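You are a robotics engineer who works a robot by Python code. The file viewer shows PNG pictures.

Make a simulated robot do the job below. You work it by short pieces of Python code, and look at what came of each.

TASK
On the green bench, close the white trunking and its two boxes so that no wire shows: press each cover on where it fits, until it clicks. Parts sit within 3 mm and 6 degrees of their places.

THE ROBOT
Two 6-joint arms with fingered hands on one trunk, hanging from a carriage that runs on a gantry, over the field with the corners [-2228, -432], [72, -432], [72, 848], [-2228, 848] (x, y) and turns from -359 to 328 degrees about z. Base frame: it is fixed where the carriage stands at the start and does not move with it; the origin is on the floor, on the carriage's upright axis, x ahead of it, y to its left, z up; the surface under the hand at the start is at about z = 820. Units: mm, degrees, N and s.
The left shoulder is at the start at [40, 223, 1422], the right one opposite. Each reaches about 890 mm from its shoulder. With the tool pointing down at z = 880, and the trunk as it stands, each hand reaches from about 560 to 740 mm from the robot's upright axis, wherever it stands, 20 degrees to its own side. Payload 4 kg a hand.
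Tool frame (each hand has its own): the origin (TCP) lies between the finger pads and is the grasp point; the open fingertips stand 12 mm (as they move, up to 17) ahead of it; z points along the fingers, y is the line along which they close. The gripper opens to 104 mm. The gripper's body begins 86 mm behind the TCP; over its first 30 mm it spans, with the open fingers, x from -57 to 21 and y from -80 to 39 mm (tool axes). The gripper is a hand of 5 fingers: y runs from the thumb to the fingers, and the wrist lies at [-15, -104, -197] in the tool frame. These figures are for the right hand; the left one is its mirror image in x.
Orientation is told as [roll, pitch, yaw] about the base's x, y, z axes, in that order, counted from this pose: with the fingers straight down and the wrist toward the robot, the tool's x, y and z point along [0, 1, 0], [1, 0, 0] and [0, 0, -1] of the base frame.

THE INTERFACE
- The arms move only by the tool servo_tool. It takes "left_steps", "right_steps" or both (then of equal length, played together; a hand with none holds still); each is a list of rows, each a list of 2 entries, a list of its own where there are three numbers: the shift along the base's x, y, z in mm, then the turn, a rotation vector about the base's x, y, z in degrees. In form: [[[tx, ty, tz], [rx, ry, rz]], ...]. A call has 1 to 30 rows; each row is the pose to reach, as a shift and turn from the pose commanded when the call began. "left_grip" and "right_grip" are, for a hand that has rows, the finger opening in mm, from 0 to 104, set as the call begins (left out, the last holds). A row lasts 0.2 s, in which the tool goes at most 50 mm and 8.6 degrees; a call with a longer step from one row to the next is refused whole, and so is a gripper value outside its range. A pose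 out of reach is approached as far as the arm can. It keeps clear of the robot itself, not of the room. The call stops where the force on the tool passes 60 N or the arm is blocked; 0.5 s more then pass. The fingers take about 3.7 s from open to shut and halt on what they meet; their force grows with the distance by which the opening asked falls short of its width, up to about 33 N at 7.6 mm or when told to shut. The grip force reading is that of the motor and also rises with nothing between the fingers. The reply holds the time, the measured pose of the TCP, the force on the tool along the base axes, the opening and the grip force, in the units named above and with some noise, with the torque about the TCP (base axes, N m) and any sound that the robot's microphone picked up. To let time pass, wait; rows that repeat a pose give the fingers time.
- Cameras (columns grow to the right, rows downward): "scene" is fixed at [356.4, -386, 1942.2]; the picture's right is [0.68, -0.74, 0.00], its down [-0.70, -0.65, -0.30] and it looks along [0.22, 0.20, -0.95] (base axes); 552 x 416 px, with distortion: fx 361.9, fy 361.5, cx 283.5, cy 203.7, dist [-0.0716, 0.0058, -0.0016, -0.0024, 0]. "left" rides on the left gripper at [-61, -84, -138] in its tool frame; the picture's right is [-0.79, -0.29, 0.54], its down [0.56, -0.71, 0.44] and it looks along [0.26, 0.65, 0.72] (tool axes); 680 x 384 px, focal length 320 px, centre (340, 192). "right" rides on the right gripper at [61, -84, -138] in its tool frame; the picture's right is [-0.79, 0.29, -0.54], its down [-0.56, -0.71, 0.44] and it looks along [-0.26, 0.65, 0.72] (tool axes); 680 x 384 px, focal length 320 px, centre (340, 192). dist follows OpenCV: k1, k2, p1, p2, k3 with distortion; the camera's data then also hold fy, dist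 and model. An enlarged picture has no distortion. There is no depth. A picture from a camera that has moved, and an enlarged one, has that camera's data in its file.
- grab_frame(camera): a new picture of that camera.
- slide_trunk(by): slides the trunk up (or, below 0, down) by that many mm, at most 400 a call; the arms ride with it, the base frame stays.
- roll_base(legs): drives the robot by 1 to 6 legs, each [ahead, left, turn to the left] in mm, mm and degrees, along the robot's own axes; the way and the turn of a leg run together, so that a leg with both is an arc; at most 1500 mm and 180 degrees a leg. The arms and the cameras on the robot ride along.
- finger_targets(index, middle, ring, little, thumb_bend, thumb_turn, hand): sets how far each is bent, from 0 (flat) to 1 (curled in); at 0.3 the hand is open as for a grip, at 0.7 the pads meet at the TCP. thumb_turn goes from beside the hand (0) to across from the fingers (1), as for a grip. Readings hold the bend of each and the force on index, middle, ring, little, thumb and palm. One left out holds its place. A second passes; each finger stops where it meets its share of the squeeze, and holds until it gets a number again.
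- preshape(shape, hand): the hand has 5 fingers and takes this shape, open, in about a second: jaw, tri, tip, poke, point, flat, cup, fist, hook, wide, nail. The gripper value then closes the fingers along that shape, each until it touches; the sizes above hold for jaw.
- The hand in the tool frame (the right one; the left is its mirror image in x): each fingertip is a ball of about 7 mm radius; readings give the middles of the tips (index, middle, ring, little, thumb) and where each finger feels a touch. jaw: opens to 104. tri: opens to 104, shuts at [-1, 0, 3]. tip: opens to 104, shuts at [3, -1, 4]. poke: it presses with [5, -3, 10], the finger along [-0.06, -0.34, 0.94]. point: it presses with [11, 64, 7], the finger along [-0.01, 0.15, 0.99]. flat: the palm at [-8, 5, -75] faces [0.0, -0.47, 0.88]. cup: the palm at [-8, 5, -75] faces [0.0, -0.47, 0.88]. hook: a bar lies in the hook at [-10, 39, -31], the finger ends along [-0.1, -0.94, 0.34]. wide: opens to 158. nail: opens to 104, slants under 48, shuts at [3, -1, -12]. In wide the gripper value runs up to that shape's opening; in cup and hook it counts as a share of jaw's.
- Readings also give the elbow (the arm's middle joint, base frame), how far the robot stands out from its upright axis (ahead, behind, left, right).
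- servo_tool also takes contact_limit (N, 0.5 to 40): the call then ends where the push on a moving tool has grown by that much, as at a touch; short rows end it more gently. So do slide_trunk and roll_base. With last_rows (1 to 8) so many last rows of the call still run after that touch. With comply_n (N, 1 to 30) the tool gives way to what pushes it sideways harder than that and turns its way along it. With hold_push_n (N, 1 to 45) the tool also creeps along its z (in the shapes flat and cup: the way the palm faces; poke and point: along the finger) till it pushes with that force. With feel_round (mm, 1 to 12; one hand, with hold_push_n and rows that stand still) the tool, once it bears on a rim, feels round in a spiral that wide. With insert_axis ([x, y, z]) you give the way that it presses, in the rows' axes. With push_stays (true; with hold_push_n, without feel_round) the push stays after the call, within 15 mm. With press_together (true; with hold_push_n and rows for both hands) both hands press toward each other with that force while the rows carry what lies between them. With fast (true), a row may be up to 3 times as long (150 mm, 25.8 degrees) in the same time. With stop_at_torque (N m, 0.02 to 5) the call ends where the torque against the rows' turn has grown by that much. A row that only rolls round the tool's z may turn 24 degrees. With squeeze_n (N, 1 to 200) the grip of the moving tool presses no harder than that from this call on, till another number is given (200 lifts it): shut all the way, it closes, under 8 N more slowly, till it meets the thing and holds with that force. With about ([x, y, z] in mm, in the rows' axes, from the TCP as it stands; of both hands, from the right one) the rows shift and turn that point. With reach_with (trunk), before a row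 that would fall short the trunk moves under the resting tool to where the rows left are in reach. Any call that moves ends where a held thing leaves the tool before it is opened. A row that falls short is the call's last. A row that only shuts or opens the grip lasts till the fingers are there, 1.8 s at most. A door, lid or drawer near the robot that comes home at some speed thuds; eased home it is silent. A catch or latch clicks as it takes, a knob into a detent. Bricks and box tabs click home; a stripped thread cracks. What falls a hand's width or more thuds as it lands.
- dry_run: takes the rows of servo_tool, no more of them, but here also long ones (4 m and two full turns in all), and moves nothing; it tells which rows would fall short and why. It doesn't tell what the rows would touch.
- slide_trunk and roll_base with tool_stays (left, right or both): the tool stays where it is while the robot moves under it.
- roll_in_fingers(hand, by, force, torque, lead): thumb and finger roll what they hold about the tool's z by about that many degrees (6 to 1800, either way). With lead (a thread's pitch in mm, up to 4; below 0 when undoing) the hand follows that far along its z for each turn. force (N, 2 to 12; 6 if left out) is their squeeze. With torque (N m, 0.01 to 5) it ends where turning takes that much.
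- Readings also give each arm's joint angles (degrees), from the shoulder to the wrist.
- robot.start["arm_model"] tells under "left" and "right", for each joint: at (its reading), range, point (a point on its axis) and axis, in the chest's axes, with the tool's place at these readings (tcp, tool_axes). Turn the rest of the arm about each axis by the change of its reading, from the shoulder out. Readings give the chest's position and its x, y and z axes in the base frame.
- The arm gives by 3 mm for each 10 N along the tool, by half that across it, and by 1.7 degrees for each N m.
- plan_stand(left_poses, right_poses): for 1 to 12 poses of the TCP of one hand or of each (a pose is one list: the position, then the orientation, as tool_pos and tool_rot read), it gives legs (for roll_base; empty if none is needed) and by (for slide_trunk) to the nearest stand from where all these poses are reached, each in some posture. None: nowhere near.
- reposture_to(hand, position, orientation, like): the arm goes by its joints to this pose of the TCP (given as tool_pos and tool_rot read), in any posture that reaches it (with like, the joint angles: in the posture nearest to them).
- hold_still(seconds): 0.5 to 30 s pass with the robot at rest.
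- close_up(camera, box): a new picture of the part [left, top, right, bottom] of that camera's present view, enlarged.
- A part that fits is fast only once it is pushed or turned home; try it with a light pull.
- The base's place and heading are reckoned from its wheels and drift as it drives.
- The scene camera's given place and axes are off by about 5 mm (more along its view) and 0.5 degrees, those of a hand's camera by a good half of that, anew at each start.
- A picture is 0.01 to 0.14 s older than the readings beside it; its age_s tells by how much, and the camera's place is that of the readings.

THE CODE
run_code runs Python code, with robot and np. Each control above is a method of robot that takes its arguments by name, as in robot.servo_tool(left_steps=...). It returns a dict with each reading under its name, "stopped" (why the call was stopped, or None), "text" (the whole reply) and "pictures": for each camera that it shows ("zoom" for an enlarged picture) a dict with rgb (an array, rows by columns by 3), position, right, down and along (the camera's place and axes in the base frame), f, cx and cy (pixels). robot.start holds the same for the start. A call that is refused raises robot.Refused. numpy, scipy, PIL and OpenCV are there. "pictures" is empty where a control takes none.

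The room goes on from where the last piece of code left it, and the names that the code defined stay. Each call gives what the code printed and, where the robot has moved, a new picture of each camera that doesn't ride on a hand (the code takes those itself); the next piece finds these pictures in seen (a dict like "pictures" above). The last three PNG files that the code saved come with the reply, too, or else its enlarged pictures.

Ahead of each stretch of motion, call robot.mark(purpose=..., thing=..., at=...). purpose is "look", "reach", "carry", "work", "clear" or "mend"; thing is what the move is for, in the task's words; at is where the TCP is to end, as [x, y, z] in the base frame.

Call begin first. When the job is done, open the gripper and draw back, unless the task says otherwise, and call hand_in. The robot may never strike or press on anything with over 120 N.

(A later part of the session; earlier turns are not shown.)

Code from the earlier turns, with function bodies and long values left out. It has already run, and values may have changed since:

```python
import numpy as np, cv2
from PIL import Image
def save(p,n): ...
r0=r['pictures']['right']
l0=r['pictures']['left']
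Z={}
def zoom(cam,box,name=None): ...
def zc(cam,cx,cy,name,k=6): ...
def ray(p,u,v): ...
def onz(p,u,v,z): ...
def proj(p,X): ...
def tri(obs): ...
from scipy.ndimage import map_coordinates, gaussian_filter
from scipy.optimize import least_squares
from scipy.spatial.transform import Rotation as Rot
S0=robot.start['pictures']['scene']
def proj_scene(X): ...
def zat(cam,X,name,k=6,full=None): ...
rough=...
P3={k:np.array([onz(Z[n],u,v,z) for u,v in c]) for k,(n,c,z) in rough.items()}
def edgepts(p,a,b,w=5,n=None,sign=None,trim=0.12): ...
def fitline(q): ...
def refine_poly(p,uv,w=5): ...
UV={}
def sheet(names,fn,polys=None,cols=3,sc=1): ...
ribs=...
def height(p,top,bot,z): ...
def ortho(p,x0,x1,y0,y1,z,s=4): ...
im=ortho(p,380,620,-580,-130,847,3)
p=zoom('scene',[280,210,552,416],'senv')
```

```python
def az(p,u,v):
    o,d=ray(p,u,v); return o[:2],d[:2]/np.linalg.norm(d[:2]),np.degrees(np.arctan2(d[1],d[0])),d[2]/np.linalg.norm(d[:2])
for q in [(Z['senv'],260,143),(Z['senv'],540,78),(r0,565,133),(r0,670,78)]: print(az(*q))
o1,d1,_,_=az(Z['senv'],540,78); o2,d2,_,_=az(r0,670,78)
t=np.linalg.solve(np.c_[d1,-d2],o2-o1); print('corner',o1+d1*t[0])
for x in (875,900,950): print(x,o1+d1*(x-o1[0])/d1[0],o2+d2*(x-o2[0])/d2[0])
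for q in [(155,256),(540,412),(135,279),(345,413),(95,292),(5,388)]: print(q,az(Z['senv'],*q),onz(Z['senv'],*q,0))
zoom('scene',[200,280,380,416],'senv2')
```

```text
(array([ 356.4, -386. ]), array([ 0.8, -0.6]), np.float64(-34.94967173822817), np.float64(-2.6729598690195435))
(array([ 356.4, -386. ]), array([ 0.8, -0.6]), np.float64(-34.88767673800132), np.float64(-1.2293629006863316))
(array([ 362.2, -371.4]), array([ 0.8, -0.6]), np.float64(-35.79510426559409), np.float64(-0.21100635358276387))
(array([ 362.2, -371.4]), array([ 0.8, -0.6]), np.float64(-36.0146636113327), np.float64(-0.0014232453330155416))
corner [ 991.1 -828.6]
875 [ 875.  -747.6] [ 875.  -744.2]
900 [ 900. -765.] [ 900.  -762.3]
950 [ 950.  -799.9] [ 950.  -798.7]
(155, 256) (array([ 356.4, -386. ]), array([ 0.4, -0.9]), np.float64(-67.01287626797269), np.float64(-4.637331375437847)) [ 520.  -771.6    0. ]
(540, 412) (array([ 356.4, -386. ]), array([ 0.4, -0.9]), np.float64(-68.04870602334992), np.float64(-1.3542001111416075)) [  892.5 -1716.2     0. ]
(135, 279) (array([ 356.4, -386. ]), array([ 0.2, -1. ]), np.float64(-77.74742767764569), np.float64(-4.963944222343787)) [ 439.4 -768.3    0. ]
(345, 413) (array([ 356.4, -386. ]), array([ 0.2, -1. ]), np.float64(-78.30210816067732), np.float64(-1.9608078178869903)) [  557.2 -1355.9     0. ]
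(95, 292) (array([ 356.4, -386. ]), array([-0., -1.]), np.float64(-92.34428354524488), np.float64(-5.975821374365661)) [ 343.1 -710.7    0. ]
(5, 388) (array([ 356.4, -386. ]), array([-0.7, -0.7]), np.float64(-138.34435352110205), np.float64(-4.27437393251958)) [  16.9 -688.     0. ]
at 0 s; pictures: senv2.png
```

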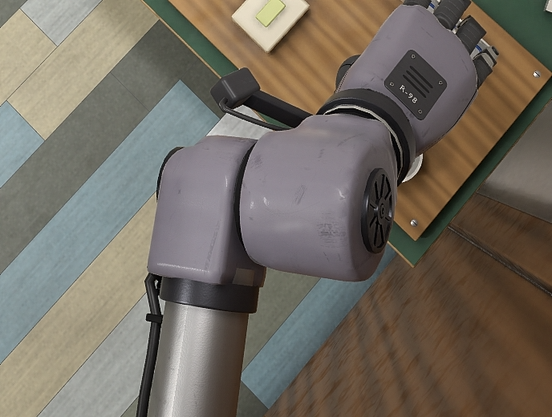

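```python
print([onz(Z['senv2'],*q,0) for q in [(340,285),(241,395)]])
AM=robot.start['arm_model']['right']
Q0=np.array(AM['at']); PT=np.array(AM['point']); AX=np.array(AM['axis']); RG=np.array(AM['range'])
J=[0,1,3,4,5,6]
def fk(q):
    R=np.eye(3); t=np.zeros(3); pts={}
    for j in J:
        pts[j]=R@PT[j]+t
        Rj=Rot.from_rotvec(AX[j]/np.linalg.norm(AX[j])*np.radians(q[j]-Q0[j])).as_matrix()
        t=R@(PT[j]-Rj@PT[j])+t; R=R@Rj
    return R@np.array(AM['tcp'])+t,R@np.array(AM['tool_axes']).T,pts
B0=np.array([[0,1,0],[1,0,0],[0,0,-1.]]).T
def Rtool(rpy): return Rot.from_euler('xyz',rpy,degrees=True).as_matrix()@B0
def ik(pos,rpy,chest,head=0,q0=None):
    H=Rot.from_euler('z',head,degrees=True).as_matrix()
    p=H.T@(np.array(pos,float)-chest); Rt=H.T@Rtool(rpy); q=(Q0 if q0 is None else q0).copy()
    def f(x):
        q[J]=x; a,R,_=fk(q); return np.r_[a-p,200*Rot.from_matrix(R@Rt.T).as_rotvec()]
    s=least_squares(f,np.clip(q[J],RG[J,0]+1.1,RG[J,1]-1.1),bounds=(RG[J,0]+1,RG[J,1]-1)); q[J]=s.x
    pts=fk(q)[2]
    return q.copy(),np.linalg.norm(s.fun),H@pts[3]+chest,H@pts[5]+chest
poses={'long_p':([629,-225,833],2),'long_d':([551.5,-425,850],0),
'med_p':([680,-540,833],109),'med_p2':([680,-540,833],-71),'med_d':([551.5,-256,850],0),
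'mid_p':([665,-348,833],93),'mid_d':([483,-517,850],90),'mid_p2':([665,-348,833],-87),'mid_d2':([483,-517,850],-90),
'short_p':([661,-418,833],-13),'short_d':([493,-334,850],90),'short_d2':([493,-334,850],-90),
'T_p':([750,-200,833],33),'T_d':([551,-360,850],0),
'L_p':([795,-510,833],92),'L_d':([551,-490,850],0),'L_p2':([820,-540,833],2),'L_d2':([524,-517,850],-90),
'sq_p':([787,-283,833],-5),'sq_d':([551,-184,866],0),'rd_p':([775,-386,833],10),'rd_d':([417,-517,866],10)}
for chest in ([0,0,1422],[70,0,1300],[70,-60,1300]):
    print(chest)
    for k,(p,y) in poses.items():
        q,e,el,wr=ik(p,[0,0,y],np.array(chest,float)); print('  %-9s'%k,round(e,1),q[J],el,wr)
```

```text
[array([ 246.1, -682.9,    0. ]), array([  13.6, -671.9,    0. ])]
[0, 0, 1422]
  long_p    0.0 [ 28.5  -4.2  47.1  -4.7 -38.7   1.4] [ 230.4 -198.  1134.9] [ 525.2 -243.6 1030.2]
  long_d    0.0 [ 15.2  18.5  67.6  23.6 -47.2  -9.5] [ 154.6 -332.1 1115. ] [ 447.1 -440.  1047.2]
  med_p     284.5 [-65.  135.6  97.   79.    7.  -45.8] [ 275.8 -463.5 1498.6] [ 452.2 -492.3 1230.2]
  med_p2    74.7 [ 48.6  14.3   3.  -43.1 -30.7  94.7] [ 310.  -308.2 1224.2] [ 544.3 -428.7 1056.1]
  med_d     0.0 [ 11.7  -1.9  75.6  -2.2 -50.3   0.6] [ 139.4 -211.9 1091.4] [ 447.1 -271.  1047.2]
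  mid_p     87.1 [  51.8   12.    18.    41.8  -66.5 -115.9] [ 323.1 -294.4 1237.5] [ 575.1 -405.4 1073.4]
  mid_d     32.3 [  43.8   30.6   20.2   53.   -84.2 -127.1] [ 267.  -398.2 1229.4] [ 465.5 -592.2 1067.5]
  mid_p2    49.2 [ 50.2  -1.1   3.  -46.4 -52.  115.4] [ 323.7 -216.5 1225.1] [ 580.6 -253.8 1051.6]
  mid_d2    0.0 [ 19.5  14.7  54.3 -24.1 -72.7  92.3] [ 179.5 -310.5 1118.4] [ 468.  -412.6 1047.2]
  short_p   13.1 [ 47.2  10.6  11.7   6.1 -21.1   2.8] [ 308.7 -286.2 1214.4] [ 541.7 -404.3 1034.3]
  short_d   0.0 [  28.8   17.5   53.1   51.7  -90.9 -102.4] [ 224.5 -326.5 1149. ] [ 508.  -438.4 1047.2]
  short_d2  0.0 [ 17.6  -4.7  60.2 -42.  -81.8  99.2] [ 172.6 -194.9 1104.3] [ 478.  -229.6 1047.2]
  T_p       68.5 [ 51.5  -2.   14.9  29.3 -28.1 -51.7] [ 328.  -211.1 1231.7] [ 588.1 -254.8 1051.3]
  T_d       0.0 [ 12.9  11.2  73.1  13.5 -49.4  -4.3] [ 144.8 -289.6 1099.7] [ 446.6 -375.  1047.2]
  L_p       205.6 [  54.    18.6   17.9   42.3  -53.2 -121. ] [ 321.7 -332.5 1254.8] [ 567.6 -477.  1108.4]
  L_d       0.0 [ 19.4  24.7  58.5  34.5 -44.7 -18.1] [ 172.3 -367.1 1137.3] [ 446.6 -505.  1047.2]
  L_p2      164.8 [ 51.5  17.4  14.9  33.5 -17.5 -36.2] [ 315.7 -325.8 1241.1] [ 549.1 -469.7 1076.4]
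  L_d2      0.0 [ 29.7  13.4  38.5 -27.5 -67.   94.2] [ 232.3 -302.5 1146.3] [ 509.  -412.6 1047.2]
  sq_p      88.3 [ 51.   -0.1   8.9 -12.2 -14.9  15.7] [ 326.3 -222.6 1228.9] [ 585.1 -283.3 1059.2]
  sq_d      0.0 [ 11.4 -11.3  77.2 -13.  -51.9   3.2] [ 136.2 -155.7 1097.2] [ 446.6 -199.  1063.2]
  rd_p      94.9 [ 51.1   9.   14.5  28.  -21.3 -35.3] [ 323.4 -277.  1232.1] [ 570.2 -380.8 1057.9]
  rd_d      0.0 [ -9.5  42.   85.8  54.2 -41.6 -19.1] [  27.5 -453.4 1165. ] [ 316.8 -549.9 1063.2]
[70, 0, 1300]
  long_p    0.0 [ 13.6  -6.7  92.5  -5.3 -69.1  -2.4] [ 219.9 -183.   975. ] [ 525.2 -243.6 1030.2]
  long_d    0.0 [ -1.6  31.9 105.   27.2 -64.5   8.7] [ 132.2 -404.8 1007.2] [ 447.1 -440.  1047.2]
  med_p     171.3 [-65.  128.7  75.2   5.   37.5  21.2] [ 317.7 -491.6 1363.5] [ 548.3 -541.1 1151.6]
  med_p2    0.0 [ 40.1  16.7  40.5 -21.6 -64.9  68.5] [ 345.5 -321.7 1067.4] [ 631.8 -446.2 1030.2]
  med_d     0.0 [  1.8  -3.2 110.7  -2.7 -75.5  -1.2] [ 151.2 -203.9  957.6] [ 447.1 -271.  1047.2]
  mid_p     7.4 [  59.3   15.9   18.7   42.8  -90.4 -111.4] [ 410.  -317.1 1157. ] [ 675.8 -447.5 1033.8]
  mid_d     0.0 [  18.7   46.4   69.3   80.  -102.1  -99.6] [ 214.5 -472.4 1085.1] [ 498.  -621.4 1047.2]
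  mid_p2    0.0 [ 35.5  -2.9  51.6 -39.4 -87.   90.7] [ 334.3 -205.6 1037.9] [ 644.5 -244.5 1030.2]
  mid_d2    0.0 [  4.   23.9  95.5 -13.3 -98.6  86.3] [ 162.4 -362.4  988.4] [ 468.  -412.6 1047.2]
  short_p   0.0 [ 20.2  16.6  78.9   9.2 -63.   10.8] [ 252.  -321.5 1001. ] [ 555.9 -409.1 1030.2]
  short_d   0.0 [   9.7   31.    99.3   69.8 -101.1  -75.3] [ 189.7 -400.3 1014.5] [ 508.  -438.4 1047.2]
  short_d2  0.0 [   6.9   -7.3   97.1  -45.2 -100.5   80.8] [ 181.  -179.2  964.8] [ 478.  -229.6 1047.2]
  T_p       0.0 [ 40.9  -1.2  53.5  20.1 -63.4 -36.5] [ 357.9 -215.6 1059.6] [ 670.6 -269.4 1030.2]
  T_d       0.0 [ -0.2  19.3 109.2  16.2 -71.1   6.6] [ 138.9 -337.   975.3] [ 446.6 -375.  1047.2]
  L_p       215.6 [-65.  138.6  84.3  51.1  20.1   5.1] [ 356.7 -450.5 1381.7] [ 581.1 -493.2 1155.8]
  L_d       0.0 [ -2.2  42.   98.4  38.  -57.3   6.7] [ 130.6 -453.1 1043.2] [ 446.6 -505.  1047.2]
  L_p2      65.0 [ 58.4  21.2  15.6  30.  -33.1 -33.3] [ 399.1 -347.7 1158. ] [ 644.3 -512.  1035.5]
  L_d2      0.0 [ 12.   20.8  86.4 -16.7 -96.1  83.8] [ 206.4 -345.2  991.7] [ 509.  -412.6 1047.2]
  sq_p      0.0 [ 45.3   0.3  40.4  -3.6 -48.8   6.3] [ 375.9 -225.  1079.6] [ 681.7 -288.8 1030.2]
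  sq_d      0.0 [  2.9 -19.1 110.5 -16.2 -75.5  -6.8] [ 156.9 -110.7  976.8] [ 446.6 -199.  1063.2]
  rd_p      0.0 [ 51.5  12.7  30.8  24.5 -49.2 -28. ] [ 391.6 -298.7 1114.9] [ 674.8 -418.9 1030.2]
  rd_d      23.5 [-49.   83.9  90.1 -47.5   9.4 123.6] [ 102.2 -565.1 1253.2] [ 338.  -553.4 1048.9]
[70, -60, 1300]
  long_p    0.0 [ 13.7 -15.9  90.2 -14.5 -66.9  -2.2] [ 218.  -189.1  985.7] [ 525.2 -243.6 1030.2]
  long_d    0.0 [ -0.3  20.3 108.9  17.1 -70.6   6.9] [ 138.7 -402.7  977.3] [ 447.1 -440.  1047.2]
  med_p     159.9 [-65.  133.2  80.1   9.7  35.1  21.8] [ 336.4 -533.6 1372.2] [ 560.8 -559.5 1149. ]
  med_p2    0.0 [ 36.1  11.4  49.5 -25.5 -71.3  70.7] [ 333.  -350.8 1045.1] [ 631.8 -446.2 1030.2]
  med_d     0.0 [  2.1 -15.9 109.  -13.5 -73.5  -5.3] [ 152.6 -189.   970.4] [ 447.1 -271.  1047.2]
  mid_p     0.0 [  51.5   11.2   34.9   43.1  -94.8 -101.5] [ 393.  -349.6 1113.5] [ 685.4 -451.5 1030.2]
  mid_d     0.0 [ 12.1  44.7  83.3  81.2 -98.7 -89.3] [ 190.9 -525.  1067.2] [ 498.  -621.4 1047.2]
  mid_p2    0.0 [ 35.7  -9.   50.5 -44.3 -88.8  94.3] [ 332.7 -229.3 1041.5] [ 644.5 -244.5 1030.2]
  mid_d2    0.0 [   4.6   14.1   98.5  -23.5 -101.5   83.8] [ 166.9 -366.7  969.8] [ 468.  -412.6 1047.2]
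  short_p   0.0 [ 19.2   8.9  82.3   0.8 -65.4  12.7] [ 250.5 -336.2  989. ] [ 555.9 -409.1 1030.2]
  short_d   0.0 [   9.5   21.3  104.3   61.2 -104.8  -71.6] [ 192.9 -408.1  988.9] [ 508.  -438.4 1047.2]
  short_d2  0.0 [  6.7 -17.2  95.  -54.9 -98.2  81.9] [ 178.2 -181.1  977.1] [ 478.  -229.6 1047.2]
  T_p       0.0 [ 40.8  -7.5  52.6  13.4 -61.4 -32.8] [ 355.7 -238.2 1061.4] [ 670.6 -269.4 1030.2]
  T_d       0.0 [  1.1   6.4 110.9   5.4 -74.9   2.4] [ 146.7 -321.6  958.7] [ 446.6 -375.  1047.2]
  L_p       108.1 [  61.9   19.2   18.2   40.7  -73.7 -114.9] [ 411.  -396.  1173.9] [ 673.9 -544.5 1066.3]
  L_d       0.0 [ -1.8  32.8 104.6  28.1 -63.9   8.8] [ 131.3 -469.5 1010.1] [ 446.6 -505.  1047.2]
  L_p2      45.5 [ 59.2  17.1  14.9  25.2 -34.  -28.2] [ 407.9 -384.1 1157.4] [ 663.2 -530.2 1033.6]
  L_d2      0.0 [ 11.8  12.3  89.8 -25.3 -99.2  83. ] [ 208.1 -356.3  977. ] [ 509.  -412.6 1047.2]
  sq_p      0.0 [ 44.6  -5.4  40.6 -11.1 -49.   12.1] [ 372.1 -250.8 1077.4] [ 681.7 -288.8 1030.2]
  sq_d      29.3 [  4.7 -22.  107.6 -13.5 -76.3  -7.3] [ 166.1 -154.2  984.5] [ 460.2 -239.9 1058.5]
  rd_p      0.0 [ 45.5   7.3  42.5  16.6 -52.8 -19.4] [ 374.6 -326.5 1082.4] [ 674.8 -418.9 1030.2]
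  rd_d      15.0 [-51.8  80.  114.5   8.2 -20.1  64.3] [  81.9 -621.9 1239.5] [ 326.2 -541.4 1053.3]
at 0 s; pictures: none, as the robot has not moved
```

```python
import time
# fast closed-form-ish IK: Newton with analytic Jacobian
AXn=np.array([a/np.linalg.norm(a) if np.linalg.norm(a)>0 else a for a in AX])
def rodr(a,th):
    K=np.array([[0,-a[2],a[1]],[a[2],0,-a[0]],[-a[1],a[0],0]]); return np.eye(3)+np.sin(th)*K+(1-np.cos(th))*K@K
TCP0=np.array(AM['tcp']); TA0=np.array(AM['tool_axes']).T
def fkj(q):
    R=np.eye(3); t=np.zeros(3); P=[];A=[]
    for j in J:
        P.append(R@PT[j]+t); A.append(R@AXn[j]); Rj=rodr(AXn[j],np.radians(q[j]-Q0[j]))
        t=R@(PT[j]-Rj@PT[j])+t; R=R@Rj
    return R@TCP0+t,R@TA0,np.array(P),np.array(A)
def ik(pos,rpy,chest,head=0,q0=None):
    H=rodr([0,0,1],np.radians(head)); p=H.T@(np.array(pos,float)-chest); Rt=H.T@Rtool(rpy)
    ry=rpy[2]-head
    q=np.array([20,15,0,75,0.5*ry,-75,-0.9*ry],float) if q0 is None else q0.copy()
    for it in range(25):
        a,R,P,A=fkj(q); E=Rt@R.T; w=0.5*np.array([E[2,1]-E[1,2],E[0,2]-E[2,0],E[1,0]-E[0,1]])
        e=np.r_[p-a,200*w]
        if np.linalg.norm(e)<0.2: break
        Jm=np.vstack([np.cross(A,a-P).T,200*A.T]); d=np.degrees(np.linalg.solve(Jm.T@Jm+100*np.eye(6),Jm.T@e))
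        q[J]=np.clip(q[J]+d*min(1,25/np.abs(d).max()),RG[J,0],RG[J,1])
    return q,np.linalg.norm(e),H@P[2]+chest,H@P[4]+chest
def score(k,chest,head):
    p,y=poses[k]; q,e,el,wr=ik(p,[0,0,y],chest,head)
    if e>1: return -e
    m=np.minimum(q-RG[:,0],RG[:,1]-q); m[3]=min(q[3]-20,144-q[3])
    return min(m[J].min(),abs(q[5])-15,(el[1]+590)/3,(el[2]-930)/3)
poses['rd_p']=([775,-386,833],0); poses['rd_d']=([417,-517,866],0); poses['rd_p2']=([775,-386,833],-20); poses['rd_d2']=([417,-517,866],-40)
poses['sq_d2']=([551,-184,866],90)
alts=[[('long_p','long_d')],[('med_p2','med_d')],[('mid_p','mid_d'),('mid_p2','mid_d2')],[('short_p','short_d')],[('T_p','T_d')],[('L_p','L_d'),('L_p2','L_d2')],[('sq_p','sq_d')],[('rd_p','rd_d'),('rd_p2','rd_d2')]]
t0=time.time(); res=[]
for head in (10,20,30,40):
  for y in (-160,-120,-80,-40):
    for z in (1260,1300,1340):
        ch=np.array([68,y,z],float)
        s=[max(min(score(k,ch,head) for k in a) for a in al) for al in alts]
        res.append((min(s),head,y,z,np.round(s)))
res.sort(key=lambda r:-r[0]); print(time.time()-t0)
for r in res[:10]: print(r)
zoom('scene',[0,0,276,208],'sleft')
```

```text
2.081044912338257
(np.float64(-13.213591151161825), 20, -160, 1340, array([ 14.,  12.,   7.,   9.,  26.,   7., -13., -12.]))
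(np.float64(-31.38720107264745), 10, -80, 1300, array([ 12.,   9.,   7.,  18.,  15., -29.,  -6., -31.]))
(np.float64(-36.39260518354261), 20, -160, 1300, array([  5.,  10.,  -2.,  -1.,  14.,   0., -36.,  -6.]))
(np.float64(-41.40897192495158), 30, -160, 1300, array([-16.,  10., -17., -23.,   6.,  -9.,   7., -41.]))
(np.float64(-42.793366996292534), 10, -80, 1340, array([ 16.,  16.,  14.,  28.,  24., -43.,   2.,   2.]))
(np.float64(-45.11940900753183), 10, -120, 1340, array([ 10.,   8.,  12.,  24.,  20., -28., -45.,  11.]))
(np.float64(-51.24842522343865), 20, -120, 1340, array([ 10.,  20.,  10.,   6.,  27.,   2.,   5., -51.]))
(np.float64(-58.53244278824144), 20, -160, 1260, array([ -8.,  -2., -40., -12.,   1., -34., -59., -46.]))
(np.float64(-61.236321834222245), 10, -80, 1260, array([  0.,  -4.,   1.,   7.,   3.,  -8., -26., -61.]))
(np.float64(-61.410093924782316), 10, -40, 1340, array([ 22.,  22.,  17.,  32.,  28., -61.,   9.,  -7.]))
at 0 s; pictures: sleft.png
```

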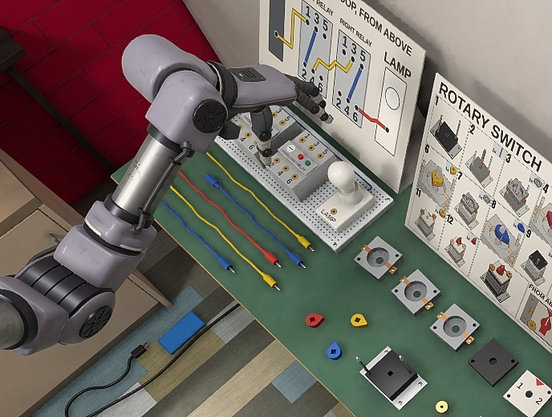

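```python
Z['l0']=l0
print('lamp',tri([('sleft',342,176),('l0',410,266)]))
print('poster corner',tri([('sleft',426,58),('l0',294,20)]),tri([('sleft',399,194),('l0',441,222)]))
print('board corner',tri([('sleft',394,195),('l0',453,227)]),onz(Z['sleft'],335,252,830))
for k in ('T','L'):
    print(k,np.array([onz(Z['S_'+k],u,v,835) for u,v in UV['S_'+k]]))
poses['L_p']=([795,-508,833],92); poses['L_d']=([551.5,-490,853],0); poses['T_p']=([762,-201,833],33)
for y in (-60,-40,-20,20,40): poses['rd_d%d'%y]=([417,-517,866],y); poses['rd_p%d'%y]=([775,-386,833],y)
alts[-1]=[('rd_p%d'%y,'rd_d%d'%y) for y in (-60,-40,-20,20,40)]
res=[]
for head in (15,20,25,30):
  for y in (-180,-160,-140,-120,-100):
    for z in (1320,1340,1360,1380):
        ch=np.array([66,y,z],float)
        s=[max(min(score(k,ch,head) for k in a) for a in al) for al in alts]
        res.append((round(min(s),1),head,y,z,np.round(s)))
res.sort(key=lambda r:-r[0])
for r in res[:10]: print(r)
_,head,y,z,_=res[0]
for k,(p,yw) in poses.items():
    q,e,el,wr=ik(p,[0,0,yw],np.array([66,y,z],float),head); print('  %-9s'%k,round(e,1),q[J],el,wr)
```

```text
lamp (array([645.6, 433.7, 894.1]), [2.5, 2.5])
poster corner (array([ 849.6,  383. , 1059.3]), [6.4, 6.4]) (array([717.6, 390.9, 804. ]), [3.5, 3.5])
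board corner (array([699.1, 381.9, 821.8]), [8.1, 8.1]) [546.7 370.8 830. ]
T [[ 739.8 -137.4  835. ]
 [ 781.4 -200.6  835. ]
 [ 752.4 -219.6  835. ]
 [ 741.  -202.6  835. ]
 [ 723.9 -213.9  835. ]
 [ 704.6 -184.8  835. ]
 [ 721.9 -173.4  835. ]
 [ 710.7 -156.5  835. ]]
L [[ 838.9 -489.9  835. ]
 [ 841.3 -546.6  835. ]
 [ 806.5 -547.9  835. ]
 [ 805.6 -527.5  835. ]
 [ 784.9 -528.4  835. ]
 [ 783.4 -492.1  835. ]]
(np.float64(3.8), 25, -160, 1380, array([10., 19., 13.,  5., 31.,  7.,  6.,  4.]))
(np.float64(3.3), 25, -180, 1380, array([11., 15., 11.,  5., 29., 12.,  3.,  7.]))
(np.float64(0.8), 20, -140, 1340, array([12., 16.,  8.,  7., 27.,  8.,  2.,  1.]))
(np.float64(0.5), 25, -180, 1360, array([ 7., 15.,  8.,  0., 29.,  8.,  2.,  3.]))
(np.float64(0.1), 20, -160, 1360, array([15., 13., 10., 13., 26.,  5.,  0., 12.]))
(np.float64(-1.8), 25, -160, 1360, array([ 5., 18.,  9., -1., 29., 10.,  5., -2.]))
(np.float64(-3.3), 25, -140, 1380, array([ 9., 22., 14.,  5., 32., -3.,  9.,  1.]))
(np.float64(-3.8), 20, -140, 1360, array([17., 16., 11., 12., 28., -4.,  3.,  7.]))
(np.float64(-4.6), 20, -120, 1340, array([10., 20., 10.,  7., 27., -1.,  5., -5.]))
(np.float64(-4.6), 25, -180, 1340, array([ 2., 14.,  4., -5., 25.,  5.,  1., -2.]))
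  long_p    0.2 [  0.2  -2.1  91.  -18.2 -57.6  27.5] [ 220.  -320.7 1036.3] [ 525.2 -243.7 1030.3]
  long_d    0.2 [-30.5  31.6 110.6  -0.  -49.5  48.8] [ 161.7 -560.7 1112.3] [ 447.  -439.9 1047.2]
  med_p     53.7 [  35.2   40.7   27.    63.8  -97.6 -128.5] [ 492.5 -447.4 1234.3] [ 700.6 -600.3 1043. ]
  med_p2    0.0 [  6.   28.1  70.   -9.2 -78.6  94.4] [ 321.  -466.  1081.3] [ 631.8 -446.2 1030.2]
  med_d     0.0 [-13.3  -4.4 107.2 -20.4 -60.3  27.5] [ 140.8 -342.3 1039.1] [ 447.1 -271.  1047.2]
  mid_p     0.0 [ 16.1  31.5  68.5  66.9 -81.5 -82.7] [ 372.7 -461.6 1106.7] [ 685.4 -451.5 1030.2]
  mid_d     0.2 [-44.7  76.9  95.1 126.7 -38.8 -99.7] [ 307.8 -663.  1303.1] [ 497.9 -621.5 1047.3]
  mid_p2    0.2 [ 19.8   5.1  62.1 -29.8 -95.1 110.5] [ 340.5 -312.2 1067.8] [ 644.4 -244.4 1030.3]
  mid_d2    0.1 [ -23.4   26.   107.2   -7.4 -102.3  121.2] [ 174.  -522.  1084.2] [ 468.  -412.6 1047.2]
  short_p   0.1 [ -7.   24.4  90.4  -2.3 -55.8  47.9] [ 249.  -477.7 1065.4] [ 555.9 -409.1 1030.2]
  short_d   0.1 [-21.9  40.3 112.7  68.1 -64.  -58.9] [ 227.6 -576.5 1125.4] [ 508.  -438.4 1047.2]
  short_d2  0.0 [  -5.7   -6.4   96.7  -40.9 -105.1  109.2] [ 176.7 -312.5 1036.7] [ 478.  -229.6 1047.2]
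  T_p       0.0 [ 24.9   8.5  62.3  16.9 -51.4 -15.3] [ 372.6 -319.2 1084. ] [ 682.6 -270.4 1030.2]
  T_d       0.0 [-22.8  16.8 111.5  -6.3 -57.   38. ] [ 148.2 -477.6 1064.7] [ 446.6 -375.  1047.2]
  L_p       134.0 [  49.1   35.2   14.3   57.9  -90.4 -118.4] [ 447.2 -457.2 1170.5] [ 738.8 -538.7 1060.8]
  L_d       0.0 [-40.3  47.  106.9   1.3 -38.1  64.2] [ 186.2 -627.6 1181.4] [ 447.1 -505.  1050.2]
  L_p2      0.1 [ 35.2  35.   27.4  40.1 -34.6 -16.2] [ 449.5 -445.3 1167.2] [ 716.1 -558.6 1030.2]
  L_d2      0.0 [ -16.3   26.5  100.9   -6.7 -102.   118.3] [ 209.4 -508.7 1076. ] [ 509.  -412.6 1047.2]
  sq_p      0.0 [ 24.3  10.2  57.   -9.9 -48.9  32.9] [ 373.4 -329.7 1083.7] [ 681.7 -288.8 1030.2]
  sq_d      0.0 [ -8.1 -16.9 103.6 -31.1 -60.7  24.2] [ 139.7 -261.6 1049.7] [ 446.6 -199.  1063.2]
  rd_p      0.0 [ 16.   22.3  65.2   8.8 -47.7  21.4] [ 357.6 -414.3 1082.4] [ 670.6 -401.  1030.2]
  rd_d      268.1 [-61.7  63.1 116.5 -53.2 -38.  132.9] [ 343.7 -656.  1347.8] [ 421.2 -461.1 1116.8]
  rd_p2     0.0 [ 18.2  18.2  61.5  -9.  -52.9  47.2] [ 360.7 -387.5 1079.1] [ 671.7 -364.4 1030.2]
  rd_d2     0.2 [-55.3  35.6 121.  -19.4 -65.  103.8] [  88.1 -616.7 1196. ] [ 327.4 -461.4 1063.3]
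  sq_d2     0.0 [  2.   10.  103.6  42.7 -86.8 -59. ] [ 259.8 -381.6 1042.4] [ 566.  -288.4 1063.2]
  rd_d-60   0.0 [-46.6  28.6 121.1 -16.6 -81.5 108.9] [  86.  -578.6 1150.6] [ 351.8 -434.1 1063.2]
  rd_p-60   0.1 [ 30.5  12.6  42.6 -27.5 -68.6  88.3] [ 406.3 -330.  1106.1] [ 709.7 -303.1 1030.3]
  rd_d-40   0.2 [-55.3  35.6 121.  -19.4 -65.  103.8] [  88.1 -616.7 1196. ] [ 327.4 -461.4 1063.3]
  rd_p-40   0.0 [ 23.1  14.9  54.3 -21.  -60.7  68.9] [ 377.2 -358.7 1085.9] [ 685.4 -330.4 1030.2]
  rd_d-20   0.0 [-64.6  46.7 118.  -25.6 -48.2 106.5] [ 121.  -656.7 1251.4] [ 313.7 -495.4 1063.2]
  rd_p-20   0.0 [ 18.2  18.2  61.5  -9.  -52.9  47.2] [ 360.7 -387.5 1079.1] [ 671.7 -364.4 1030.2]
  rd_d20    95.9 [-66.   83.  104.9 -70.8 -33.  153.8] [ 198.3 -676.8 1283.3] [ 324.4 -510.5 1053. ]
  rd_p20    0.1 [ 16.8  26.7  64.8  30.6 -47.4  -8.3] [ 368.8 -435.5 1094.6] [ 681.9 -435.7 1030.2]
  rd_d40    44.1 [-66.   62.4 106.9  -0.8  -4.1  48.5] [ 205.6 -678.  1287.9] [ 370.3 -573.2 1042. ]
  rd_p40    0.0 [ 21.9  30.1  57.8  50.5 -52.9 -39.4] [ 395.6 -442.8 1115.2] [ 704.6 -464.6 1030.2]
at 0 s; pictures: none, as the robot has not moved
```

```python
res=[]
for head in (0,5,10,15):
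 for x in (45,66):
  for y in (-90,-70,-50,-30,-10):
    for z in (1320,1340,1360):
        ch=np.array([x,y,z],float)
        s=[max(min(score(k,ch,head) for k in a) for a in al) for i,al in enumerate(alts) if i!=5]
        res.append((round(min(s),1),head,x,y,z,np.round(s)))
res.sort(key=lambda r:-r[0])
for r in res[:10]: print(r)
_,head,x,y,z,_=res[0]
for k,(p,yw) in poses.items():
    q,e,el,wr=ik(p,[0,0,yw],np.array([x,y,z],float),head); print('  %-9s'%k,round(e,1),q[J],el,wr)
```

```text
(np.float64(10.0), 15, 66, -70, 1360, array([23., 25., 17., 27., 31., 10., 10.]))
(np.float64(9.0), 10, 66, -30, 1360, array([24., 25., 21., 33., 29., 12.,  9.]))
(np.float64(8.9), 15, 66, -50, 1360, array([26., 29., 19., 29., 33., 14.,  9.]))
(np.float64(8.4), 10, 66, -50, 1360, array([21., 23., 19., 31., 27.,  8.,  9.]))
(np.float64(7.6), 15, 66, -30, 1360, array([26., 31., 22., 31., 35., 18.,  8.]))
(np.float64(6.7), 5, 66, -30, 1360, array([18., 15., 22., 23., 19.,  7.,  8.]))
(np.float64(6.4), 10, 66, -50, 1320, array([18., 15., 13., 27., 26.,  7.,  6.]))
(np.float64(6.4), 15, 66, -90, 1360, array([20., 21., 16., 26., 28.,  6., 11.]))
(np.float64(5.8), 5, 66, -30, 1340, array([18., 20., 19., 22., 24.,  6.,  7.]))
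(np.float64(5.6), 10, 45, -70, 1340, array([18., 19., 15., 27., 24.,  6.,  6.]))
  long_p    0.1 [  3.2   0.3  92.9  -8.7 -60.1  15. ] [ 210.3 -264.  1018.1] [ 525.2 -243.7 1030.2]
  long_d    0.1 [-23.8  38.9 107.4  14.9 -47.9  35.6] [ 140.6 -504.6 1102.9] [ 447.1 -440.  1047.2]
  med_p     112.6 [  51.    34.6   13.8   45.1 -102.5 -141.7] [ 397.9 -423.9 1155.9] [ 673.8 -558.8 1060.6]
  med_p2    0.2 [ 18.7  26.2  57.4 -12.1 -70.6  82. ] [ 325.2 -388.8 1077.4] [ 631.7 -446.1 1030.3]
  med_d     0.0 [-10.4   1.7 109.7  -8.7 -63.7  17.2] [ 133.7 -293.6 1016.3] [ 447.1 -271.  1047.2]
  mid_p     0.0 [ 31.9  27.4  50.8  59.9 -89.8 -96.3] [ 383.9 -379.4 1116.4] [ 685.4 -451.5 1030.2]
  mid_d     0.0 [-19.3  64.9  82.4 107.7 -67.9 -98.1] [ 224.2 -581.2 1212.5] [ 498.  -621.4 1047.3]
  mid_p2    0.1 [ 24.3   4.8  58.8 -32.  -90.2 101.6] [ 332.8 -259.4 1060. ] [ 644.4 -244.5 1030.3]
  mid_d2    0.0 [-16.5  31.5 102.2  -4.2 -97.8 110.8] [ 156.6 -462.7 1070.1] [ 468.  -412.6 1047.2]
  short_p   0.0 [  1.8  25.5  85.3   6.7 -54.9  32.3] [ 239.2 -407.9 1050.6] [ 555.9 -409.1 1030.2]
  short_d   0.0 [-12.5  43.1 106.1  76.  -74.3 -69.1] [ 199.2 -508.4 1108.1] [ 508.  -438.4 1047.2]
  short_d2  0.0 [  -3.4   -2.2   98.1  -38.8 -102.5   99. ] [ 168.3 -260.  1015. ] [ 478.  -229.6 1047.2]
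  T_p       0.0 [ 30.8   7.6  58.   22.4 -55.2 -27.1] [ 368.  -266.8 1082.6] [ 682.5 -270.4 1030.2]
  T_d       0.0 [-17.9  24.7 110.4   6.9 -57.2  28.2] [ 134.4 -431.5 1053.3] [ 446.6 -375.  1047.2]
  L_p       165.6 [  62.3   30.1    2.3   42.8  -90.4 -130.2] [ 440.9 -385.  1187.8] [ 714.6 -513.1 1078.9]
  L_d       0.0 [-30.6  52.  102.4  21.2 -36.1  42.5] [ 153.6 -558.3 1162.5] [ 447.1 -505.  1050.2]
  L_p2      52.4 [ 53.2  30.7   9.1  40.6 -34.4 -34.5] [ 407.2 -393.4 1147.1] [ 681.4 -521.6 1042.9]
  L_d2      0.0 [ -8.   29.4  94.6  -6.2 -97.  106.3] [ 194.6 -441.4 1059.1] [ 509.  -412.6 1047.2]
  sq_p      0.0 [ 31.    8.9  51.7  -4.1 -47.6  19.6] [ 370.4 -274.5 1084.3] [ 681.6 -288.8 1030.2]
  sq_d      0.0 [ -6.5 -13.  108.4 -20.3 -65.1  11.8] [ 134.6 -202.6 1023.4] [ 446.6 -199.  1063.2]
  rd_p      0.0 [ 27.3  20.6  54.9  15.6 -47.2   4.5] [ 362.3 -346.6 1087.6] [ 670.5 -401.  1030.2]
  rd_d      164.0 [-52.9  63.2 104.6 -61.8 -11.2 136.2] [ 253.7 -606.6 1328. ] [ 367.3 -466.9 1074.2]
  rd_p2     0.0 [ 27.9  16.7  52.5  -4.7 -49.1  33.4] [ 362.7 -323.6 1082.9] [ 671.7 -364.4 1030.2]
  rd_d2     0.0 [-60.9  62.4 117.3 -10.5 -56.6 117.7] [ 120.8 -601.8 1256.1] [ 327.3 -461.4 1063.2]
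  sq_d2     0.0 [  6.8  12.3 101.5  48.  -94.3 -65.4] [ 249.1 -327.9 1029.9] [ 566.  -288.4 1063.2]
  rd_d-60   0.0 [-46.7  47.6 118.9  -4.2 -75.3 111.2] [  85.1 -558.7 1178.7] [ 351.8 -434.1 1063.2]
  rd_p-60   0.0 [ 39.7  10.9  31.  -30.  -60.4  81.6] [ 410.4 -276.3 1119.6] [ 709.8 -303.1 1030.2]
  rd_d-40   0.0 [-60.9  62.4 117.3 -10.5 -56.6 117.7] [ 120.8 -601.8 1256.1] [ 327.3 -461.4 1063.2]
  rd_p-40   0.0 [ 31.8  13.4  45.1 -20.1 -54.5  58.7] [ 378.4 -299.7 1091.6] [ 685.3 -330.4 1030.2]
  rd_d-20   107.3 [-61.   64.3 112.5 -24.4 -37.7 116. ] [ 214.7 -612.8 1310.5] [ 363.1 -467.5 1075.8]
  rd_p-20   0.0 [ 27.9  16.7  52.5  -4.7 -49.1  33.4] [ 362.7 -323.6 1082.9] [ 671.7 -364.4 1030.2]
  rd_d20    60.6 [-65.3  70.5  99.8 -10.   -7.2  75.5] [ 165.  -612.7 1287.3] [ 338.4 -553.6 1033.2]
  rd_p20    0.0 [ 30.9  24.3  50.5  36.6 -50.  -26.7] [ 379.6 -363.5 1106.5] [ 682.  -435.8 1030.2]
  rd_d40    34.8 [-60.2  69.8  87.7 -18.3  19.9  67.6] [ 186.4 -614.  1298.2] [ 366.1 -593.3 1037.5]
  rd_p40    0.1 [ 43.2  26.4  30.8  52.  -55.8 -61.4] [ 427.1 -362.4 1156.1] [ 704.5 -464.5 1030.2]
at 0 s; pictures: none, as the robot has not moved
```

```python
# ---------- parametric model ----------
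M=dict(bx=551.5,by=-334.1,bz=846.,byaw=0.,w=12.7,t=1.7,hr=2.3,rl=15.,rt=1.35,
 r1=30.8,r2=-30.8,r3=-31.,r4=-151.9,r5=-31.3,r6=-105.8,ly=-182.6,sy=149.5,sx=0.,sh=26.5,sz=15.,st=2.5,
 cx=-134.,cy=-182.6,cr=26.5,cz=15.,ct=2.5,cw=15.,tw=17.5,ta=38.,qh=29.,rr=29.)
init={'long':(629.3,-225.2,832,2),'med':(680.5,-540.4,832,-70.9),'mid':(665.2,-348.3,832,-87.2),'short':(661.6,-418,832,-13.3),
      'sq':(787,-283,832,-5.3),'T':(750.9,-177.5,835,33.5),'L':(822.3,-509,835,92.4),'round':(775,-386,832,0)}
for k,v in init.items():
    for n,x in zip(('x','y','z','yaw'),v): M[k+'_'+n]=float(x)
M.update(long_l=57.7,med_l=45.1,mid_l=34.9,short_l=24.8)
def poly_edges(P,z=0):
    P=np.array(P,float); P=np.c_[P,np.full(len(P),z)]; return [(P[i],P[(i+1)%len(P)]) for i in range(len(P))]
def rect(x0,x1,y0,y1,z=0): return poly_edges([(x0,y0),(x1,y0),(x1,y1),(x0,y1)],z)
def circ(cx,cy,r,z,n=24,rev=False):
    out=[]
    for a in np.arange(n)*2*np.pi/n:
        c=np.array([cx+r*np.cos(a),cy+r*np.sin(a),z]); t=np.array([-np.sin(a),np.cos(a),0])*1.6*(-1 if rev else 1); out.append((c-t,c+t))
    return out
def local_edges(k,m):
    if k in('long','med','mid','short'): E=rect(-m['cw'],m['cw'],-m[k+'_l'],m[k+'_l'])
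    elif k=='sq': E=rect(-m['qh'],m['qh'],-m['qh'],m['qh'])
    elif k=='round': E=circ(0,0,m['rr'],0)
    elif k=='T':
        w,a=m['tw'],m['ta']; E=poly_edges([(w,-a),(w,a),(-w,a),(-w,w),(-a,w),(-a,-w),(-w,-w),(-w,-a)])
    elif k=='L':
        w,a=m['tw'],m['ta']; E=poly_edges([(w,-w),(w,a),(-w,a),(-w,w),(-a,w),(-a,-w)])
    elif k=='board':
        w,t,rl,rt,hr,ly=[m[n] for n in('w','t','rl','rt','hr','ly')]; E=[]; N=[]
        def add(n,e): E.extend(e); N.extend([n]*len(e))
        def wy(x0,x1,y0,y1): r=rect(x0,x1,y0,y1); return [r[1],r[3]]
        def wx(x0,x1,y0,y1): r=rect(x0,x1,y0,y1); return [r[0],r[2]]
        for n,ys in (('med',np.linspace(36,118,5)),('long',np.linspace(-147,-36,6))):
            for y0,y1 in zip(ys[:-1],ys[1:]): add(n,wy(w-t,w,y0,y1)+wy(-w,-w+t,y0,y1))
        add('T',wy(w-t,w,-25,0)+wy(w-t,w,0,25)+wy(-w,-w+t,13,27)+wy(-w,-w+t,-27,-13)+wx(-27,-13,w-t,w)+wx(-27,-13,-w,-w+t))
        add('L',wy(w-t,w,-192,-157)+wx(-27,10,ly-w,ly-w+t))
        for x0,x1 in ((-70,-53),(-53,-36)): add('short',wx(x0,x1,w-t,w)+wx(x0,x1,-w,-w+t))
        for x0,x1 in ((-99,-78),(-78,-57),(-57,-36)): add('mid',wx(x0,x1,ly+w-t,ly+w)+wx(x0,x1,ly-w,ly-w+t))
        for n in('r1','r2','r4'): add(n,rect(-rl,rl,m[n]-rt,m[n]+rt,hr))
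        add('r3',rect(m['r3']-rt,m['r3']+rt,-rl,rl,hr))
        for n in('r5','r6'): add(n,rect(m[n]-rt,m[n]+rt,ly-rl,ly+rl,hr))
        sx,sy,sh,sz,st=[m[n] for n in('sx','sy','sh','sz','st')]
        add('sq',rect(sx-sh,sx+sh,sy-sh,sy+sh,sz)); add('sq',[(b,a) for a,b in rect(sx-sh+st,sx+sh-st,sy-sh+st,sy+sh-st,sz)])
        add('round',circ(m['cx'],m['cy'],m['cr'],m['cz'])); add('round',circ(m['cx'],m['cy'],m['cr']-m['ct'],m['cz'],rev=True))
        global BN; BN=N
    return np.array(E)
def Rz(a): return rodr([0,0,1],np.radians(a))
def obj_pose(k,m):
    if k=='board': return Rz(m['byaw']),np.array([m['bx'],m['by'],m['bz']])
    return Rz(m[k+'_yaw']),np.array([m[k+'_x'],m[k+'_y'],m[k+'_z']])
def world_edges(k,m):
    R,t=obj_pose(k,m); return local_edges(k,m)@R.T+t
# ---------- cameras ----------
V={}; PRI={}
def add6(n,sp,sr):
    for i in range(6): M.setdefault('%s%d'%(n,i),0.); PRI['%s%d'%(n,i)]=(0,sp if i<3 else sr)
add6('he',2.5,0.25); add6('sc',6,0.5)
def g6(m,n): return np.array([m['%s%d'%(n,i)] for i in range(6)])
def camR(p):
    U,_,Vt=np.linalg.svd(np.c_[p['right'],p['down'],p['along']]); return U@Vt
def rv(v):
    a=np.linalg.norm(v); return np.eye(3) if a<1e-12 else rodr(np.array(v)/a,np.radians(a))
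def cam_pose(v,m):
    d=V[v]; e=g6(m,'sc' if d['cam']=='scene' else 'he'); R=d['R']@rv(e[3:]); o=d['o']+d['R']@e[:3]
    if d['cam']!='scene':
        e=g6(m,'v_'+v+'_'); R=rv(e[3:])@R; o=o+e[:3]
        s=d['stand']
        if s!='A':
            H=Rz(m['st'+s+'h']); R=H@R; o=H@o+[m['st'+s+'x'],m['st'+s+'y'],0]
    return R,o
def add_stand(s):
    for n,sg in(('x',3),('y',3),('h',.4)): M.setdefault('st'+s+n,0.); PRI['st'+s+n]=(0,sg)
def add_view(v,p,cam='right',stand='A'):
    V[v]=dict(cam=cam,R=camR(p),o=np.array(p['position'],float),stand=stand,full=p,pics={})
    if cam!='scene': add6('v_'+v+'_',0.4,0.06)
def cpic(v,p,m=None):
    R,o=cam_pose(v,m or M); q=dict(p); q.update(position=o,right=R[:,0],down=R[:,1],along=R[:,2]); return q
def measure(q,E,w,idx=None,mask=None,thr=1.2):
    g=gaussian_filter(q['rgb'].astype(float).mean(2),0.8); out=[]; s=np.arange(-w,w+.01,.25); H,W=g.shape
    for i in (range(len(E)) if idx is None else idx):
        if ((E[i]-q['position'])@q['along']).min()<20: continue
        a,b=proj(q,E[i]); L=np.linalg.norm(b-a)
        if L<4: continue
        t=(b-a)/L; nn=np.array([t[1],-t[0]]); tr=min(0.3,4/L); n=int(np.clip(L/2.5,5,60))
        C=a+(b-a)*np.linspace(tr,1-tr,n)[:,None]
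        ok=(C[:,0]>w+2)&(C[:,1]>w+2)&(C[:,0]<W-w-3)&(C[:,1]<H-w-3); C=C[ok]
        if mask is not None and len(C): C=C[~mask[C[:,1].astype(int),C[:,0].astype(int)]]
        if len(C)<5: continue
        Q=C[:,None]+s[None,:,None]*nn; val=map_coordinates(g,[Q[...,1],Q[...,0]],order=3,prefilter=False); D=np.gradient(val,axis=1)
        offs=[];pos=[]
        for c,d,vv in zip(C,D,val):
            j=np.argmax(d)
            if d[j]<thr or j<2 or j>len(s)-3 or vv[min(j+8,len(s)-1)]<130: continue
            lo,hi=max(0,j-6),min(len(s),j+7); ww=np.clip(d[lo:hi]-.6*d[j],0,None); offs.append(s[lo:hi]@ww/ww.sum()); pos.append((c-a)@t)
        if len(offs)<max(5,0.3*len(C)): continue
        offs=np.array(offs);pos=np.array(pos); best=None; rng=np.random.default_rng(0)
        for it in range(40):
            j,k=rng.choice(len(pos),2,replace=False); sl=(offs[j]-offs[k])/(pos[j]-pos[k])
            if abs(sl)>0.15: continue
            inl=np.abs(offs-offs[j]-sl*(pos-pos[j]))<0.55
            if best is None or inl.sum()>best.sum(): best=inl
        if best is None or best.sum()<max(5,0.3*len(C)): continue
        pf=np.polyfit(pos[best],offs[best],1); mu,sd=pos[best].mean(),pos[best].std()
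        for x in(mu-sd,mu+sd):
            u=a+t*x+nn*np.polyval(pf,x); out.append((i,(u[0]-q['cx'])/q['f'],(u[1]-q['cy'])/q['f'],q['f']*min(1,np.sqrt(best.sum()/15))/0.4,u[0],u[1]))
    return np.array(out).reshape(-1,6)
def eres(E,R,o,ob):
    i=ob[:,0].astype(int); A=(E[i,0]-o)@R; B=(E[i,1]-o)@R; n=np.cross(A,B); n/=np.linalg.norm(n[:,:2],axis=1)[:,None]
    return (n[:,0]*ob[:,1]+n[:,1]*ob[:,2]+n[:,2])*ob[:,3]
OBS={}
def collect(v,wmm):
    for name,(p,objs,skip) in V[v]['pics'].items():
        q=cpic(v,p)
        for k in objs:
            E=world_edges(k,M); dist=np.linalg.norm(E.mean((0,1))-q['position']) if k!='board' else np.linalg.norm(onz(q,p['rgb'].shape[1]/2,p['rgb'].shape[0]/2,846)-q['position'])
            idx=[i for i,n in enumerate(BN) if n not in skip] if k=='board' else None
            ob=measure(q,E,max(2.5,wmm*q['f']/dist),idx)
            if len(ob): OBS[(v,name,k)]=ob
            else: OBS.pop((v,name,k),None)
M0=dict(M)
def solve(names=None,views=None,verbose=True):
    names=names or [n for n in M if n!='round_yaw']; keys=[k for k in OBS if views is None or k[0] in views]
    G={}
    for k in keys: G.setdefault((k[0],k[2]),[]).append(OBS[k])
    G={k:np.vstack(o) for k,o in G.items()}
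    mu=np.array([PRI[n][0] if n in PRI else M0[n] for n in names]); sg=np.array([PRI[n][1] if n in PRI else 10. for n in names])
    def f(x,raw=False):
        m=dict(M); m.update(zip(names,x)); E={k:world_edges(k,m) for k in {k[1] for k in G}}; C={v:cam_pose(v,m) for v in {k[0] for k in G}}
        r=np.concatenate([eres(E[k],*C[v],ob) for (v,k),ob in G.items()])
        if raw: return r
        return np.r_[np.sign(r)*np.sqrt(4*np.log1p(r*r/4)),(x-mu)/sg]
    x=np.array([M[n] for n in names])
    for it in range(8):
        r=f(x,True)
        if it%3==0: Jm=np.array([(f(x+1e-3*np.eye(len(x))[i],True)-r)/1e-3 for i in range(len(x))]).T
        c2=max(4,(2*np.median(np.abs(r)))**2); w=1/(1+r*r/c2); Hh=Jm.T@(w[:,None]*Jm)+np.diag(1/sg**2)
        x=x-np.linalg.solve(Hh,Jm.T@(w*r)+(x-mu)/sg**2)
    M.update(zip(names,map(float,x))); r=f(x,True)
    global SD; SD=dict(zip(names,np.sqrt(np.diag(np.linalg.inv(Hh)))))
    if verbose: print('n',len(r),'median',round(np.median(np.abs(r))*.4,2),'px; outl',(np.abs(r)>4).sum())
def draw(v,name,extra=None):
    p,objs,skip=V[v]['pics'][name]; q=cpic(v,p); im=p['rgb'].copy()
    for k in objs:
        for e in world_edges(k,M):
            if ((e-q['position'])@q['along']).min()<20: continue
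            a,b=np.round(np.clip(proj(q,e),-3e4,3e4)*16).astype(int); cv2.line(im,tuple(map(int,a)),tuple(map(int,b)),(255,0,0),1,cv2.LINE_AA,4)
        for o in OBS.get((v,name,k),[]): cv2.circle(im,(int(round(o[4])),int(round(o[5]))),2,(0,0,255),-1)
    return im
def tile(ims,fn,cols=2):
    ims=list(ims)
    while len(ims)%cols: ims.append(ims[0]*0)
    Image.fromarray(np.vstack([np.hstack(ims[i:i+cols]) for i in range(0,len(ims),cols)])).save(fn)
def zp(cam,X,v,k=6):
    W,H=(552,416) if cam=='scene' else (680,384); w,h=W/k,H/k
    c=proj_scene(X) if cam=='scene' else proj(cpic(v,V[v]['full']),X)
    if not(-w/3<c[0]<W+w/3 and -h/3<c[1]<H+h/3): return None
    l=float(min(max(c[0]-w/2,0),W-w)); t=float(min(max(c[1]-h/2,0),H-h))
    return robot.close_up(camera=cam,box=[l,t,l+w,t+h])['pictures']['zoom']
add_view('S',S0,'scene'); add_stand('0'); add_view('0',r0,stand='0')
for k in init:
    V['S']['pics'][k]=(Z['S_'+k],[k],())
    if k!='L': V['0']['pics'][k]=(Z['R_'+k],[k],())
V['S']['pics']['a']=(Z['sa'],['board'],()); V['S']['pics']['b']=(Z['sb'],['board'],())
for n in('r1','r2','r3','r6'): V['0']['pics'][n]=(Z[n],['board'],())
for i,X in enumerate([(551,-256,846),(551,-425,846),(490,-334,846)]): V['0']['pics']['x%d'%i]=(zp('right',X,'0'),['board'],())
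for wmm in (3,1.5,0.8):
    for v in V: collect(v,wmm)
    solve()
def show(ns): print({n:(round(M[n],2),round(float(SD.get(n,0)),2)) for n in ns})
show([n for n in M if not n.startswith('v_')])
tile([draw('0',n) for n in('r1','r2','r3','r6','round','T')],'fit.png')
```

```text
n 744 median 0.05 px; outl 0
n 784 median 0.05 px; outl 1
n 798 median 0.05 px; outl 2
{'bx': (548.84, 2.43), 'by': (-334.29, 2.45), 'bz': (849.05, 2.64), 'byaw': (-0.12, 0.27), 'w': (12.46, 0.07), 't': (1.95, 0.01), 'hr': (1.96, 0.06), 'rl': (14.97, 0.08), 'rt': (1.49, 0.01), 'r1': (30.48, 0.17), 'r2': (-30.43, 0.16), 'r3': (-30.45, 0.17), 'r4': (-150.1, 0.8), 'r5': (-30.45, 0.17), 'r6': (-104.27, 0.56), 'ly': (-180.68, 0.96), 'sy': (149.76, 0.8), 'sx': (-0.0, 0.12), 'sh': (26.44, 0.14), 'sz': (14.92, 0.28), 'st': (2.44, 0.03), 'cx': (-131.74, 1.46), 'cy': (-180.91, 3.58), 'cr': (26.49, 0.66), 'cz': (14.68, 9.28), 'ct': (2.62, 0.08), 'cw': (14.96, 0.08), 'tw': (17.47, 0.1), 'ta': (37.97, 0.21), 'qh': (28.89, 0.16), 'rr': (29.34, 0.16), 'long_x': (628.1, 2.52), 'long_y': (-224.78, 2.63), 'long_z': (829.8, 2.71), 'long_yaw': (2.04, 0.29), 'med_x': (679.26, 2.82), 'med_y': (-540.18, 2.83), 'med_z': (830.49, 2.71), 'med_yaw': (-70.66, 0.3), 'mid_x': (663.93, 2.56), 'mid_y': (-347.96, 2.6), 'mid_z': (830.24, 2.71), 'mid_yaw': (-87.1, 0.3), 'short_x': (660.31, 2.61), 'short_y': (-417.76, 2.62), 'short_z': (830.59, 2.71), 'short_yaw': (-13.18, 0.33), 'sq_x': (785.96, 2.84), 'sq_y': (-282.31, 2.89), 'sq_z': (829.34, 2.72), 'sq_yaw': (-5.3, 0.31), 'T_x': (744.25, 2.78), 'T_y': (-176.53, 2.91), 'T_z': (832.91, 2.69), 'T_yaw': (33.64, 0.28), 'L_x': (818.65, 3.27), 'L_y': (-507.17, 3.1), 'L_z': (840.87, 4.46), 'L_yaw': (92.85, 0.38), 'round_x': (774.19, 2.83), 'round_y': (-384.71, 2.85), 'round_z': (829.67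, 2.71), 'round_yaw': (0.0, 0.0), 'long_l': (57.83, 0.31), 'med_l': (45.03, 0.25), 'mid_l': (34.83, 0.19), 'short_l': (24.84, 0.14), 'he0': (-0.17, 2.13), 'he1': (-0.92, 2.21), 'he2': (0.72, 2.09), 'he3': (-0.39, 0.14), 'he4': (-0.14, 0.12), 'he5': (-0.06, 0.17), 'sc0': (4.16, 3.22), 'sc1': (1.47, 3.35), 'sc2': (-3.64, 4.53), 'sc3': (0.01, 0.14), 'sc4': (-0.33, 0.14), 'sc5': (-0.2, 0.26), 'st0x': (1.53, 2.5), 'st0y': (0.67, 2.56), 'st0h': (-0.03, 0.25)}
at 0 s; pictures: fit.png
```

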